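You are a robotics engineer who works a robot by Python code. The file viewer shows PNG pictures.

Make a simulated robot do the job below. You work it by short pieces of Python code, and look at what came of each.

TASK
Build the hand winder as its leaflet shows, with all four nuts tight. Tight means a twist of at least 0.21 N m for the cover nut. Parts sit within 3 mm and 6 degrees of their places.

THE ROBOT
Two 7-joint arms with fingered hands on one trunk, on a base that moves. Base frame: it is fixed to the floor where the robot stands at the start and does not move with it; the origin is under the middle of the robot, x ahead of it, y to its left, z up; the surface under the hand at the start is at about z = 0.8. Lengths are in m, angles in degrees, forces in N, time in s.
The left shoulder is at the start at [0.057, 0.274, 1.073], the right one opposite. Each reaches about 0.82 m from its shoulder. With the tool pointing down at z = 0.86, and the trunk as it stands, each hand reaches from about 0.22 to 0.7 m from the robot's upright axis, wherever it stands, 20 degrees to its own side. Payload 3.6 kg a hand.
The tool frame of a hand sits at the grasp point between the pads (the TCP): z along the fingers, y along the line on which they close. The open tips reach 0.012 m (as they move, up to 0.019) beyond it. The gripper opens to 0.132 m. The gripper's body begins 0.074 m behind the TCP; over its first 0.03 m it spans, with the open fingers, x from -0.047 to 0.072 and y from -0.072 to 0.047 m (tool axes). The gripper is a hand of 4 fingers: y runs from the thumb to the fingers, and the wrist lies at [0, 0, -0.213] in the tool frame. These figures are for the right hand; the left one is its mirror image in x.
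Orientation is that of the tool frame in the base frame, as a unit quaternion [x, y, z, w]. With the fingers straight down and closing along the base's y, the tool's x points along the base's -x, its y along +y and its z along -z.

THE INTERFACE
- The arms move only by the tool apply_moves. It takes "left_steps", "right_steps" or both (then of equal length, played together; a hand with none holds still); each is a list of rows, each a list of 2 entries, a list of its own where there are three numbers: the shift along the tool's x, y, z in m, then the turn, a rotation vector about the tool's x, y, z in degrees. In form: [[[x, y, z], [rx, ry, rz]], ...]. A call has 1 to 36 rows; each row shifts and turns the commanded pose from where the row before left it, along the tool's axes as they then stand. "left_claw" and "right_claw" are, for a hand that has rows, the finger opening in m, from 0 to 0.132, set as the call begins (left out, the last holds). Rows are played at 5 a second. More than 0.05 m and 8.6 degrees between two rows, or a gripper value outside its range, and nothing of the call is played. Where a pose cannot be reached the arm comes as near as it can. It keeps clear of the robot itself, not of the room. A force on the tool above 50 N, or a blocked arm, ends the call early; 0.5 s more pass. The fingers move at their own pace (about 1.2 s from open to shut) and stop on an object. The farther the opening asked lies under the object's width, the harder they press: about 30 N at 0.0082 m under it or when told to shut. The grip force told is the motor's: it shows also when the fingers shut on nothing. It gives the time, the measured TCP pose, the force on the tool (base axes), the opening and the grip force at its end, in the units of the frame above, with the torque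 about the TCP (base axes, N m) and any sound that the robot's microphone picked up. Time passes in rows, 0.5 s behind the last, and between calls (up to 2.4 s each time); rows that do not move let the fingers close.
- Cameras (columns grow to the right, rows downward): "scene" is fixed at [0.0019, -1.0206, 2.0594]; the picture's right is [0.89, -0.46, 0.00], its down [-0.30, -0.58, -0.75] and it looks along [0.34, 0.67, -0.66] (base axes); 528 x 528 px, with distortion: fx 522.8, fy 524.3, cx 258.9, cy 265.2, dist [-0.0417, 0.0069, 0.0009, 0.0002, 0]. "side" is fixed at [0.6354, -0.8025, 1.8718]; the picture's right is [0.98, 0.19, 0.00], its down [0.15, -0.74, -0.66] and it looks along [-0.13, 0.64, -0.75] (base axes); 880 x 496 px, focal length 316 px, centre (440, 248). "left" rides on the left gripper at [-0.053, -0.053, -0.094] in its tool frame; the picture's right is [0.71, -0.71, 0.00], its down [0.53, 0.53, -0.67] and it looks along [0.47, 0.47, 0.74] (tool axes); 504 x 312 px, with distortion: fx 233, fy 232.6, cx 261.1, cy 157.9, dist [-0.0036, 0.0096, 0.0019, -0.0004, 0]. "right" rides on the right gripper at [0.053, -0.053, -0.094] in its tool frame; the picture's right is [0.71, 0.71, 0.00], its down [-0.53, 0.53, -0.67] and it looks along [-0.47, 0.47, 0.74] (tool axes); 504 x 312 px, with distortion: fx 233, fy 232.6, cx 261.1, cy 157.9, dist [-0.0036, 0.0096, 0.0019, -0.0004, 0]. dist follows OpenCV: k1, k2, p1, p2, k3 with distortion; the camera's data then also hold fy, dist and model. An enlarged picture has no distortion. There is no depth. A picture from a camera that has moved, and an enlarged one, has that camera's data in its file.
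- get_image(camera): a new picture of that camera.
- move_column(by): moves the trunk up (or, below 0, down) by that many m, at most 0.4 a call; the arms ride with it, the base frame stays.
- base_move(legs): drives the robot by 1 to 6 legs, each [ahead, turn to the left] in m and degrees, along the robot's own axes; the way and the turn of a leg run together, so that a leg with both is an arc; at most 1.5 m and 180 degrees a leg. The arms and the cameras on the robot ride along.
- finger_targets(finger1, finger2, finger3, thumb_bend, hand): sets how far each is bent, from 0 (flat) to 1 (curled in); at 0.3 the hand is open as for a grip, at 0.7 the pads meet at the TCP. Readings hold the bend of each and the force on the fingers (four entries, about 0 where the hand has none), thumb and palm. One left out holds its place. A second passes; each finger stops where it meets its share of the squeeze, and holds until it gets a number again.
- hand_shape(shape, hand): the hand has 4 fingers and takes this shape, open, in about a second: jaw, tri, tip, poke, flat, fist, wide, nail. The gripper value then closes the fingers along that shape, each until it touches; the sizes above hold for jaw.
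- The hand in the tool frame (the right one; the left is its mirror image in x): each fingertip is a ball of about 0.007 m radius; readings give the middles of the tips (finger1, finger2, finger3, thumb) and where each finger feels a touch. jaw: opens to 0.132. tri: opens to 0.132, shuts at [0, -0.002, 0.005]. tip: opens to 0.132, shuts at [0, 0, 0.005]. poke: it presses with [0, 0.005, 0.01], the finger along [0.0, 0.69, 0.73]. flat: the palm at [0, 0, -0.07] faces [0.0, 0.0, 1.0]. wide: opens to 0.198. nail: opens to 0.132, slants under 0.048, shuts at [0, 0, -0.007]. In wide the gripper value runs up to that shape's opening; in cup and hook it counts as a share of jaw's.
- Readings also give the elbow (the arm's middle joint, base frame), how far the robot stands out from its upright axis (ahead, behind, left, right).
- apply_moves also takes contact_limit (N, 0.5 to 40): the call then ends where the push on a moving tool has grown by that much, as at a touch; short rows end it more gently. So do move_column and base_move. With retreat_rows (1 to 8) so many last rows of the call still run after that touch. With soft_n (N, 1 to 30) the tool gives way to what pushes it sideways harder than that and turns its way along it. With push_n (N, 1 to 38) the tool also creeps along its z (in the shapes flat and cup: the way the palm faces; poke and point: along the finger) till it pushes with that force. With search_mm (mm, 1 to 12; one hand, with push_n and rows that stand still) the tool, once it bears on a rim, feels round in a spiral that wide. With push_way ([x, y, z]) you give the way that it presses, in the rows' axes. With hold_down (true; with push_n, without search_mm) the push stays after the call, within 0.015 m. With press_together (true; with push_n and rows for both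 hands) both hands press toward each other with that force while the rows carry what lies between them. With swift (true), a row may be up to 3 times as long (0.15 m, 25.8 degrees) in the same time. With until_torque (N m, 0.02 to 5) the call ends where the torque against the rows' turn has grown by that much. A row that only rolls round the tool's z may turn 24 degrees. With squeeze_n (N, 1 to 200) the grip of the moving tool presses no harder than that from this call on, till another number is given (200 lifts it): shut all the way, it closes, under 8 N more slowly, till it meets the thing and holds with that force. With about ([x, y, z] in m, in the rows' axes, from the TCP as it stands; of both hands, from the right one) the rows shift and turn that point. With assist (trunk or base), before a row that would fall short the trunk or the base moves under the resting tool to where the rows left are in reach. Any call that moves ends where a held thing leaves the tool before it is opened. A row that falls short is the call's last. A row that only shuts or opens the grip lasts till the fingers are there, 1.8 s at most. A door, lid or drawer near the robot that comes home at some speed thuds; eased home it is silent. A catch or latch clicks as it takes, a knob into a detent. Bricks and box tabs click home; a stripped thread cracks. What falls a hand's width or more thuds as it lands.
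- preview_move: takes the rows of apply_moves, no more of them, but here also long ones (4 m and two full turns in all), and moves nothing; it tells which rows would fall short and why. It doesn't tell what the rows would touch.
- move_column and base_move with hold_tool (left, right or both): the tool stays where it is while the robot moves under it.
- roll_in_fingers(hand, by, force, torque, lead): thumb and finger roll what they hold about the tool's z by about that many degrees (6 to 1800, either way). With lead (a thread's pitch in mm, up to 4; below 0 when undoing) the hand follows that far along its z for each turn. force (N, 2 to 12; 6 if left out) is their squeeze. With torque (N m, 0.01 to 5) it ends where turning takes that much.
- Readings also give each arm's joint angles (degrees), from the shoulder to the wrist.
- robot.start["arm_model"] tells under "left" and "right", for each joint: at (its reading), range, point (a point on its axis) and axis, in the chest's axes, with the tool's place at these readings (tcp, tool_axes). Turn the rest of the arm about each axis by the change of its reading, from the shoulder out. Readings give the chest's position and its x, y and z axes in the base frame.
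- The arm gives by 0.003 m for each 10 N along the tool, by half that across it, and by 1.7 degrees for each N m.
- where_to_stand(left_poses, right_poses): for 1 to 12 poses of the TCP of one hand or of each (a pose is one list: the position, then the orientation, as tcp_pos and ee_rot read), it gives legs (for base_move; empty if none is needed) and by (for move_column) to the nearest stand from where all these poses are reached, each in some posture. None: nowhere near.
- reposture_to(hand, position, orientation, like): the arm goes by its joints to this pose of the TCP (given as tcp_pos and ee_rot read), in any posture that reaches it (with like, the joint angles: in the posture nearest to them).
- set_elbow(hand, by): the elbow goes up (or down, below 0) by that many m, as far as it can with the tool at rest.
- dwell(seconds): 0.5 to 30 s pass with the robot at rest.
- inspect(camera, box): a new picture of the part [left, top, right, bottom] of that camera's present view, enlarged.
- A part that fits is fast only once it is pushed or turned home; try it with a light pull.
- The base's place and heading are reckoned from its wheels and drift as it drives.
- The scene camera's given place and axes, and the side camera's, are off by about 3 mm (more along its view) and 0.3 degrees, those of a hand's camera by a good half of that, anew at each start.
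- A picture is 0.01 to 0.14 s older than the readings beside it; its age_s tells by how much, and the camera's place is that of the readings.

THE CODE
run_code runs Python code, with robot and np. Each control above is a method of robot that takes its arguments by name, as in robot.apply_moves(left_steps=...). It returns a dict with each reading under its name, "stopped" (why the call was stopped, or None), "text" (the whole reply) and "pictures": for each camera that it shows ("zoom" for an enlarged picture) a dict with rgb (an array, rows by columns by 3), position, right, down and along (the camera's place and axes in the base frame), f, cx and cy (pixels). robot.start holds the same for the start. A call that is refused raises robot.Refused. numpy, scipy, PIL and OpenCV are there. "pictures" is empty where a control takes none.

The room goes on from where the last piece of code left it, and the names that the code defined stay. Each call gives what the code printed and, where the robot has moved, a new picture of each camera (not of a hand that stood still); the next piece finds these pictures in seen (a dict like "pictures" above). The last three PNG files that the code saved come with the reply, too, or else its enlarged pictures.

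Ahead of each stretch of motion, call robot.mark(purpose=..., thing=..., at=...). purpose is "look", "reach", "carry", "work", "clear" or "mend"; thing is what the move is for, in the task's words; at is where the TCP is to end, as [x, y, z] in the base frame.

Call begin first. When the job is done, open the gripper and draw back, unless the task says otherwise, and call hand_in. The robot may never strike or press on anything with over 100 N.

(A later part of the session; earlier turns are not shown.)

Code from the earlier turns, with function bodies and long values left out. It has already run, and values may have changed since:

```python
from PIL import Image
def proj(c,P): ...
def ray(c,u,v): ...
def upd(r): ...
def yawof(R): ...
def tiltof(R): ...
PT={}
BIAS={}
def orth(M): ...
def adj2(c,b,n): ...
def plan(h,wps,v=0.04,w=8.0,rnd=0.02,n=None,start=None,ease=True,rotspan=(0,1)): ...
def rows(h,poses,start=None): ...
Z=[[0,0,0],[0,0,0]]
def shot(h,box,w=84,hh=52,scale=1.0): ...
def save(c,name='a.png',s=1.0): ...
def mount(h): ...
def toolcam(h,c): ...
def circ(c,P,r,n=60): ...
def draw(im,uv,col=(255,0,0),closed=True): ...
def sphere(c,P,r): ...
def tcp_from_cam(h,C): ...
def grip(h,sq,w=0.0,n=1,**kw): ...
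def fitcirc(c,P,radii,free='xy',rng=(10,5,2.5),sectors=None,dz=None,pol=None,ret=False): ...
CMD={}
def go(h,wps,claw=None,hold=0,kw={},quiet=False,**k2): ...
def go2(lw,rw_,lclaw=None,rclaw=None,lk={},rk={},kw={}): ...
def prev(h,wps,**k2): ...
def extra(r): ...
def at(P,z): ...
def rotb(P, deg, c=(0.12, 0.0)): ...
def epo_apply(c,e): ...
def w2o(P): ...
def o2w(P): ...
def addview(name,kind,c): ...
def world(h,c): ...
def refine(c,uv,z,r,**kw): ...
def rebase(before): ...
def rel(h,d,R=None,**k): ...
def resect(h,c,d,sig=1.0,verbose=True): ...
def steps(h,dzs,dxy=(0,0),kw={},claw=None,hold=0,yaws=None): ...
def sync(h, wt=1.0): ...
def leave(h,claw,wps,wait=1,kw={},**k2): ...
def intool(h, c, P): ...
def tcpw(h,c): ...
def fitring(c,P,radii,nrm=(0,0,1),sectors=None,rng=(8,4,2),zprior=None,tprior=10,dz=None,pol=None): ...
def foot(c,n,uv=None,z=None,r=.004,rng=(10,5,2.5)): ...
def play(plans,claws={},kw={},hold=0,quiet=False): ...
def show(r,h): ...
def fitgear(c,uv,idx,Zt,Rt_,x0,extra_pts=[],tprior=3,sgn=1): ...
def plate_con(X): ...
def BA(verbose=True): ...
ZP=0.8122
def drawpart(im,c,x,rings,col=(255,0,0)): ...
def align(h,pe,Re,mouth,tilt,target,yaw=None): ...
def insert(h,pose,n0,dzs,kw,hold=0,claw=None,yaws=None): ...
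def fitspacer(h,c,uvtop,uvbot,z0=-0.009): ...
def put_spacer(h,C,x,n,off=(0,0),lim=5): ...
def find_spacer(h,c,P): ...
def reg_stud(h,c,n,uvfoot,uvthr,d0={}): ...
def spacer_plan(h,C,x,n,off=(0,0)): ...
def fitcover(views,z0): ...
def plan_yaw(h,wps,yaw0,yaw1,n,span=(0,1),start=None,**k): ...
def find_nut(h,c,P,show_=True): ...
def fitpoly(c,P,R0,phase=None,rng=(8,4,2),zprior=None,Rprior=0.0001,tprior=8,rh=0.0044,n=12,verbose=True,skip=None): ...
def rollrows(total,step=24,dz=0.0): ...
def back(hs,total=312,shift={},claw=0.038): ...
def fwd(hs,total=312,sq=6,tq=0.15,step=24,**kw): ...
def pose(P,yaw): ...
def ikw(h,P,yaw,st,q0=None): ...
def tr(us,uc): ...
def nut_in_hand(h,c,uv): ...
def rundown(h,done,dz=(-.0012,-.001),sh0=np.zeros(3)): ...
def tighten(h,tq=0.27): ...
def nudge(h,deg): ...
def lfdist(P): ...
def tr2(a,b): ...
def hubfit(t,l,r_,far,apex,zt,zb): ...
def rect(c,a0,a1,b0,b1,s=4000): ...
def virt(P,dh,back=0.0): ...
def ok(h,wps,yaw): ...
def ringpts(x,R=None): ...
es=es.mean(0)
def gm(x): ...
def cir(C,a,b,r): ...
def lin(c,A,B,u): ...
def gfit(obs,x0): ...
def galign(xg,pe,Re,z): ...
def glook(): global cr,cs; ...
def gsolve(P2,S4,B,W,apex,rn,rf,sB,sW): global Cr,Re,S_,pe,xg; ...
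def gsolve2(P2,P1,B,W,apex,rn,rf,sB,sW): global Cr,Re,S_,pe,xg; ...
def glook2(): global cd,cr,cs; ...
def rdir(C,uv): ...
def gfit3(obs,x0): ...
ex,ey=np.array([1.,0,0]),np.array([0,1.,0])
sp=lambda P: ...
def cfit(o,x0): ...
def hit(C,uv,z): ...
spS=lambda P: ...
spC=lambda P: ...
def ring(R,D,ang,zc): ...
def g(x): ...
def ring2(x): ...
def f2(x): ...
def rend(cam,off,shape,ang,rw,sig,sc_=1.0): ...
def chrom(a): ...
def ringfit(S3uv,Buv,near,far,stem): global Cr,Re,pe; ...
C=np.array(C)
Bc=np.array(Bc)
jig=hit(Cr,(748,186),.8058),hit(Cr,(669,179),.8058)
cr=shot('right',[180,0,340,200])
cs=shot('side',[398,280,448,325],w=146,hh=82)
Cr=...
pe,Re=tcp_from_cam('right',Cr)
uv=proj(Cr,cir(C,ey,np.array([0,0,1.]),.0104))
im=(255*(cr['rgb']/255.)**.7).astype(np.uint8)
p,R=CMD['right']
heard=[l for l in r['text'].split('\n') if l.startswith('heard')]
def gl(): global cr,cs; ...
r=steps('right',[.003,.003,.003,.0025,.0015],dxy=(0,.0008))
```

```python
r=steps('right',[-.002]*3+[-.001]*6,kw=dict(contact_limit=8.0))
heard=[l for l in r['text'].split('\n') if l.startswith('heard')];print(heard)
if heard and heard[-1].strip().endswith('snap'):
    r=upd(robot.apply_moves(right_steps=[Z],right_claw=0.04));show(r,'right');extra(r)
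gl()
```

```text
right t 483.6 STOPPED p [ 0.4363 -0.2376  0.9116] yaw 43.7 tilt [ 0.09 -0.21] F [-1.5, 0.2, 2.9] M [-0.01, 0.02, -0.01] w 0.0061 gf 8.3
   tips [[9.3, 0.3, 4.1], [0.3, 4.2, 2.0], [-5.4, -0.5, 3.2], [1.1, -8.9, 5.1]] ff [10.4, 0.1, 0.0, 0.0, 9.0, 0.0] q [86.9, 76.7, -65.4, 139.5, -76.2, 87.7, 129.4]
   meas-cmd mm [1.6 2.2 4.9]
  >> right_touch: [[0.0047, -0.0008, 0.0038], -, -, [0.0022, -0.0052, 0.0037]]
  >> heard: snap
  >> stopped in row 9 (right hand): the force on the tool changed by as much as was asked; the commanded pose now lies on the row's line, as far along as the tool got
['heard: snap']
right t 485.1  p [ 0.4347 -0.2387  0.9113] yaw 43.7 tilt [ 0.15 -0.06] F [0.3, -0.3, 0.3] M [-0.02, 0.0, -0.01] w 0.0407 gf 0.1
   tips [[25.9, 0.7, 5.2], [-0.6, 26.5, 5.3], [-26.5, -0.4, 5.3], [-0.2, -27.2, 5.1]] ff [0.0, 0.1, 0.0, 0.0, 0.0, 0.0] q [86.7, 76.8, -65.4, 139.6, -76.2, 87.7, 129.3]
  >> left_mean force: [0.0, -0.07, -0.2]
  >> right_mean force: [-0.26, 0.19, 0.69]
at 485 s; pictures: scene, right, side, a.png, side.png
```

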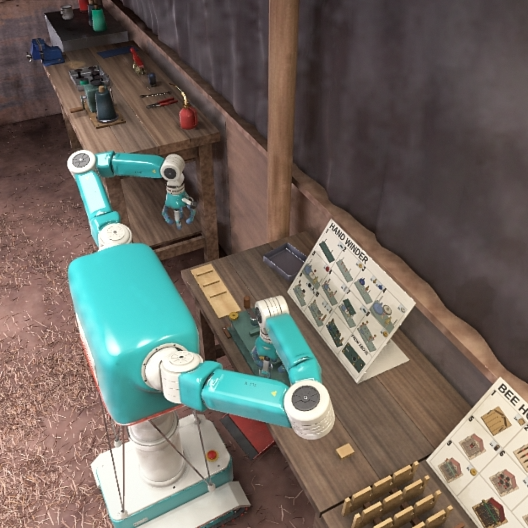

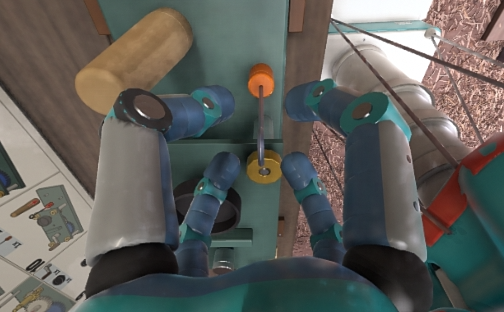

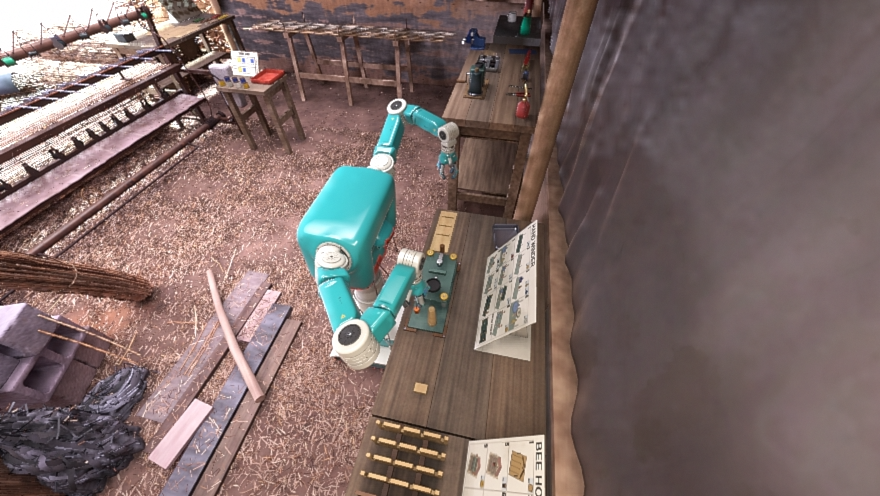

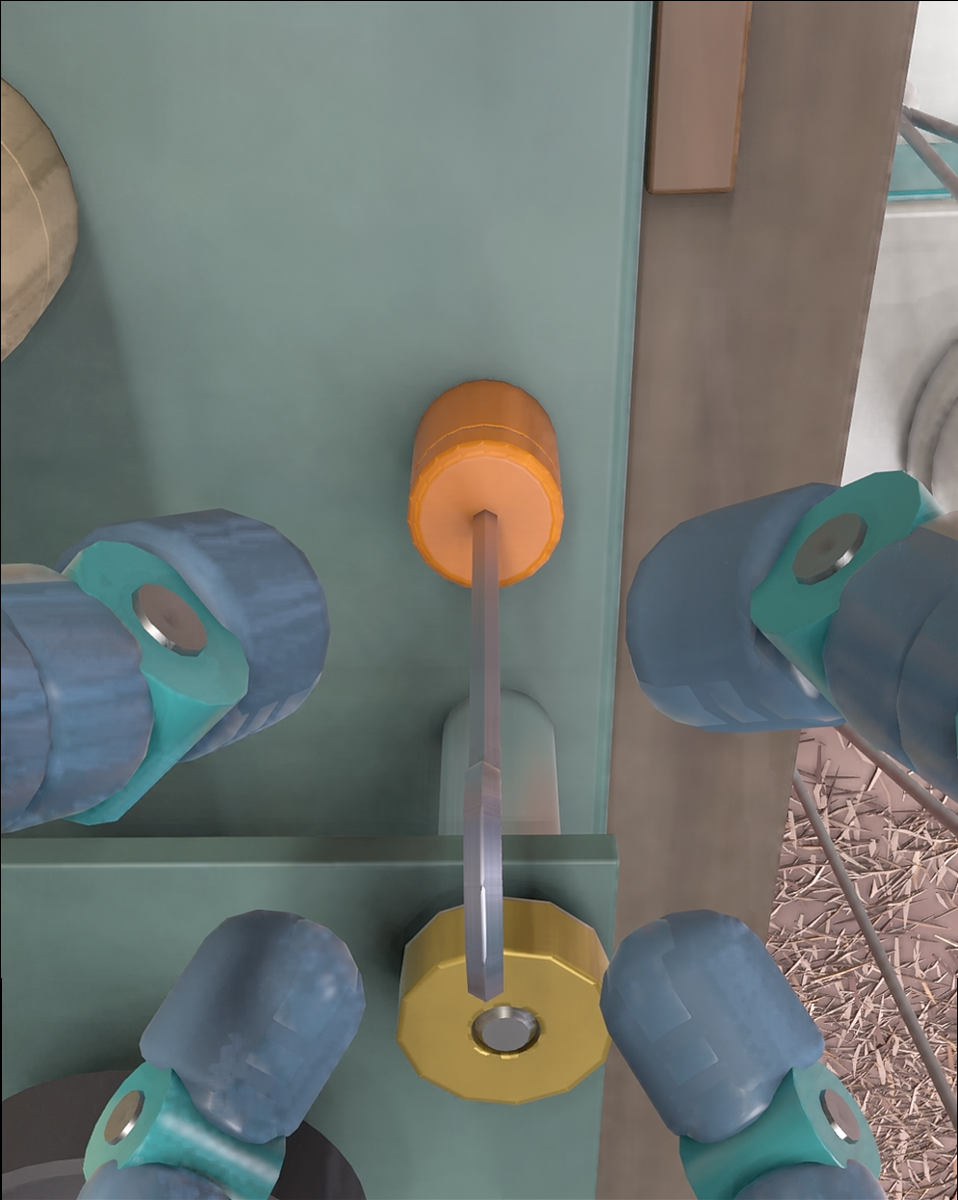

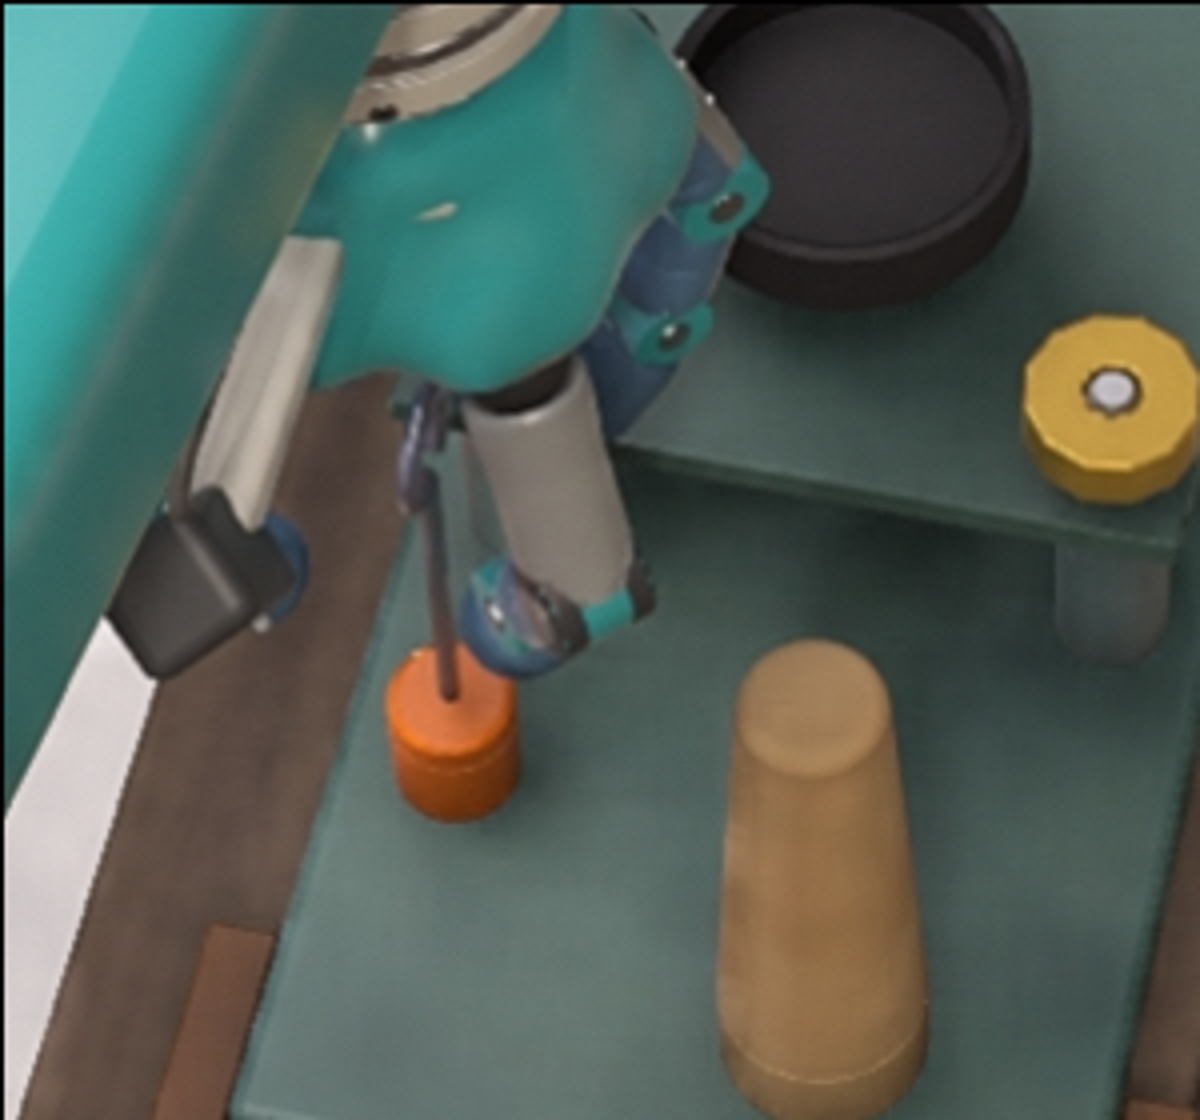

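```python
xr=ringfit((505,1032),(485.5,517),(482.5,761),(485,1001),(485,740))
robot.mark(purpose='clear',thing='wire guide',at=[0.40,-0.40,1.0])
p,R=CMD['right']
pl=plan('right',[(p[0],p[1],.975),((.40,-.40,1.0),R)],start=CMD['right'],rnd=.03)
t=robot.preview_move(right_steps=rows('right',pl,CMD['right']))['text'];print(t.split('\n')[0])
if t.startswith('every') and abs(xr[1]+90.6)<3:
    r=play({'right':pl},{},{})
cs=shot('side',[395,235,480,340],w=146,hh=82);a_=cs['rgb'][:640,:520];Image.fromarray(a_).resize((a_.shape[1]*2,a_.shape[0]*2),Image.BICUBIC).save('side.png')
c3=shot('scene',[215,280,330,420],w=88,hh=88);Image.fromarray(c3['rgb']).save('scene.png')
```

```text
resect [-0.2 -0.7 -1.6] [-0.1  -0.04  0.06] res [ 0.9 -1.1 -0.8  0.6]
tcp [ 0.4352 -0.2374  0.9085] yaw 43.70450713391103 ring dx, dir [ -0.0002 -90.52  ] [ 0.2  0.3 -0.8]
pred y 764.1792397537449 1003.300802166423 ring-tcp mm [-0.3  2.5 -1.3]
every row is in reach
right t 487.2  p [ 0.3975 -0.4016  0.9989] yaw 43.7 tilt [0.11 0.04] F [-0.8, -1.0, -0.1] M [-0.01, -0.04, 0.0] w 0.0412 gf 0.1
   tips [[25.9, 0.7, 5.2], [-0.6, 26.5, 5.3], [-27.0, -0.1, 4.4], [-0.2, -27.2, 5.1]] ff [0.1, 0.0, 0.0, 0.1, 0.0, 0.0] q [83.5, 117.1, -56.4, 134.2, -58.9, 94.0, 87.8]
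   meas-cmd mm [-2.5 -1.6 -1.1]
at 487 s; pictures: scene, right, side, side.png, scene.png
```

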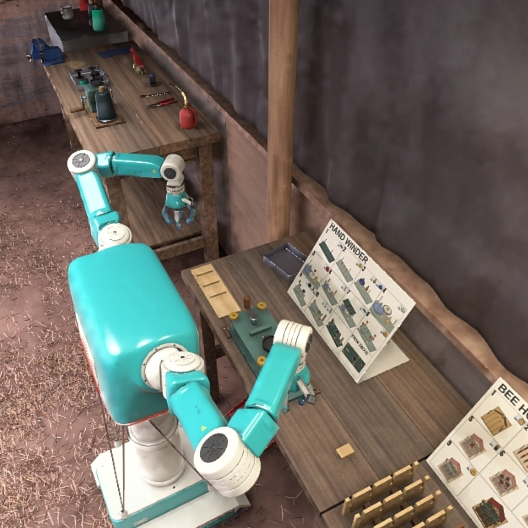

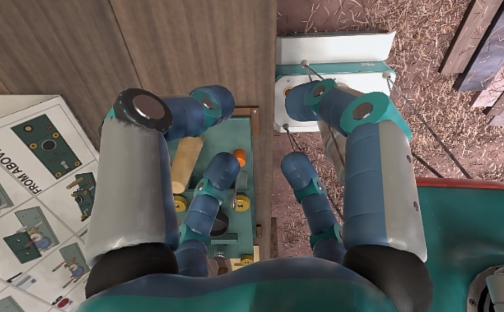

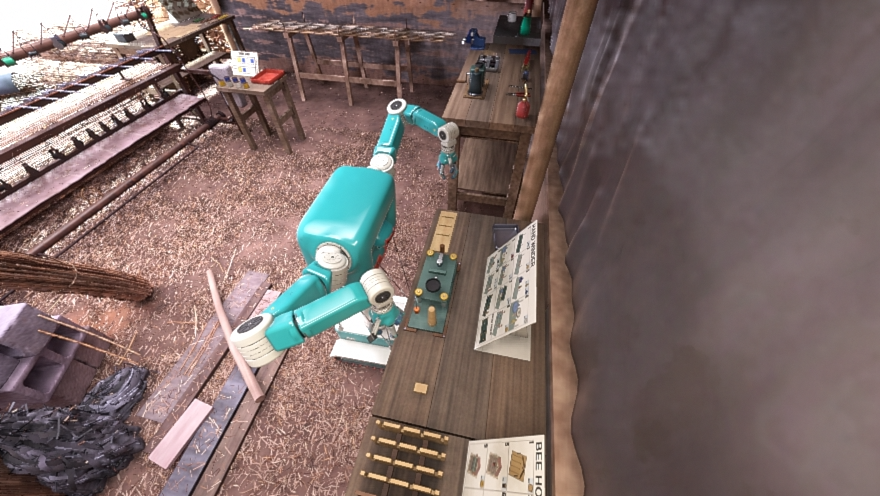

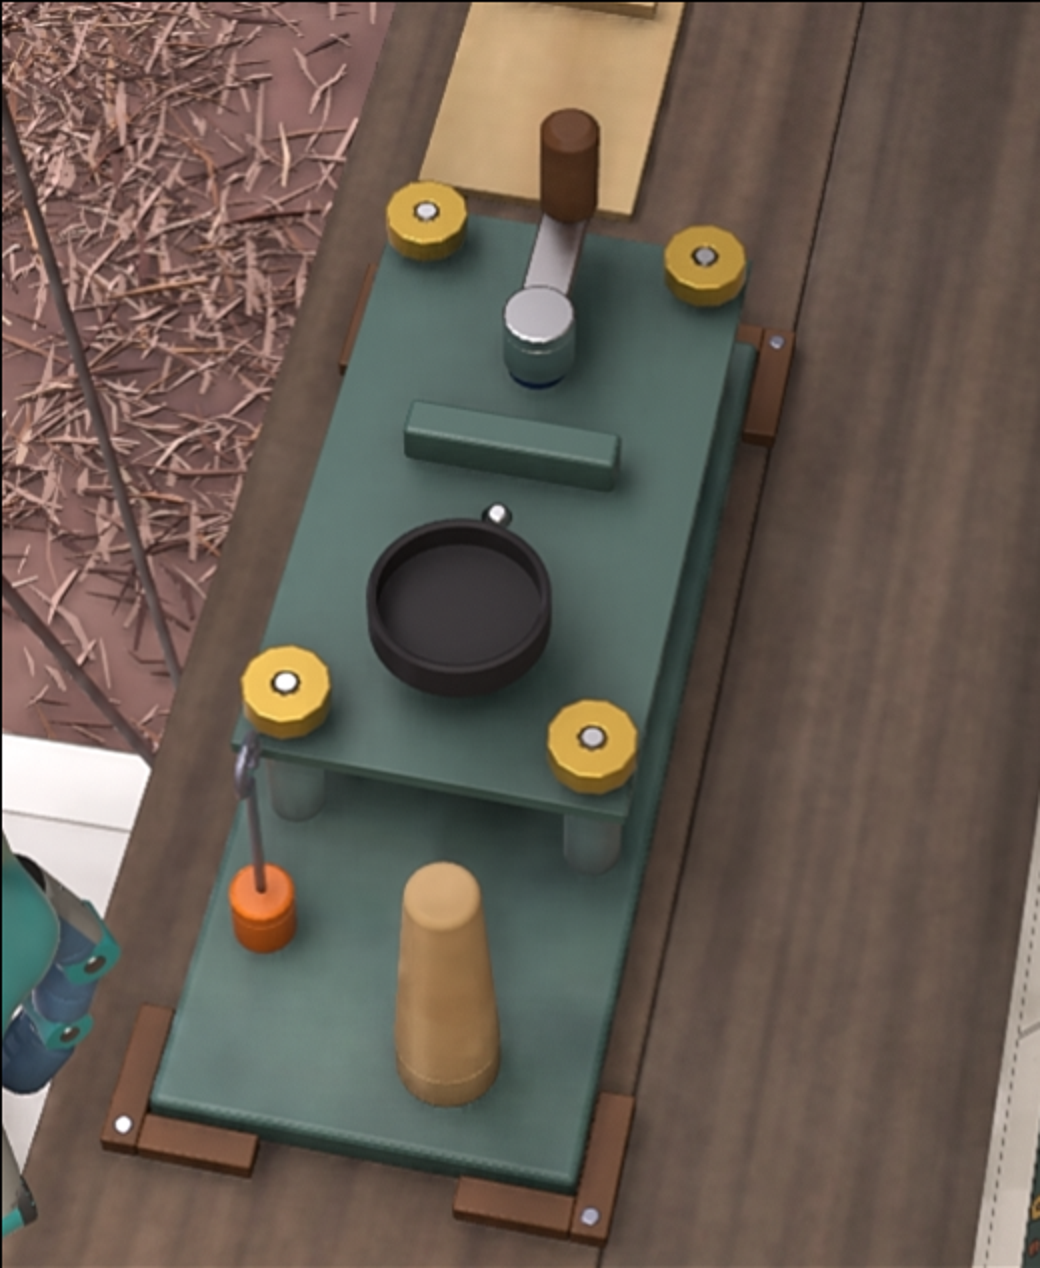

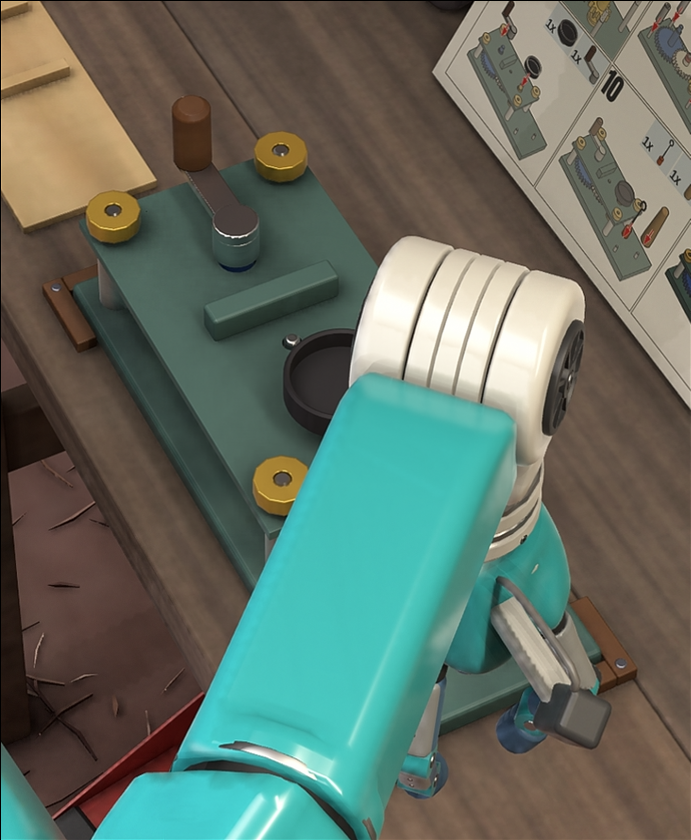

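```python
Sa=adj2(cs,BIAS['side'],np.zeros(6));Sb=adj2(c3,BIAS['scene'],np.zeros(6))
def tri2(us,uc):
    L=[(Sa['position'],ray(Sa,*(np.array(us)/2-.25-es))),(Sb['position'],ray(Sb,*uc))]
    A=sum(np.eye(3)-np.outer(d,d) for o,d in L);b=sum((np.eye(3)-np.outer(d,d))@o for o,d in L);return np.linalg.solve(A,b)
kn=tri2((570,130),(191.5,108));hb=tri2((539,314),(236,220));print(kn,hb,'crank dir',np.degrees(np.arctan2(*(kn-hb)[1::-1])),'(plate 89.4)')
print('cone top pred',(proj(Sa,at(PT['P2'],ZP+.0998))+es+.25)*2,'seen ~ (442,896)')
```

```text
[0.484  0.0105 0.9259] [ 0.4836 -0.0402  0.8912] crank dir 89.64657661791658 (plate 89.4)
cone top pred [440.6962 893.3045] seen ~ (442,896)
at 487 s; pictures: none, as the robot has not moved
```

Request:
hand_in()

```text
Handed in.
```

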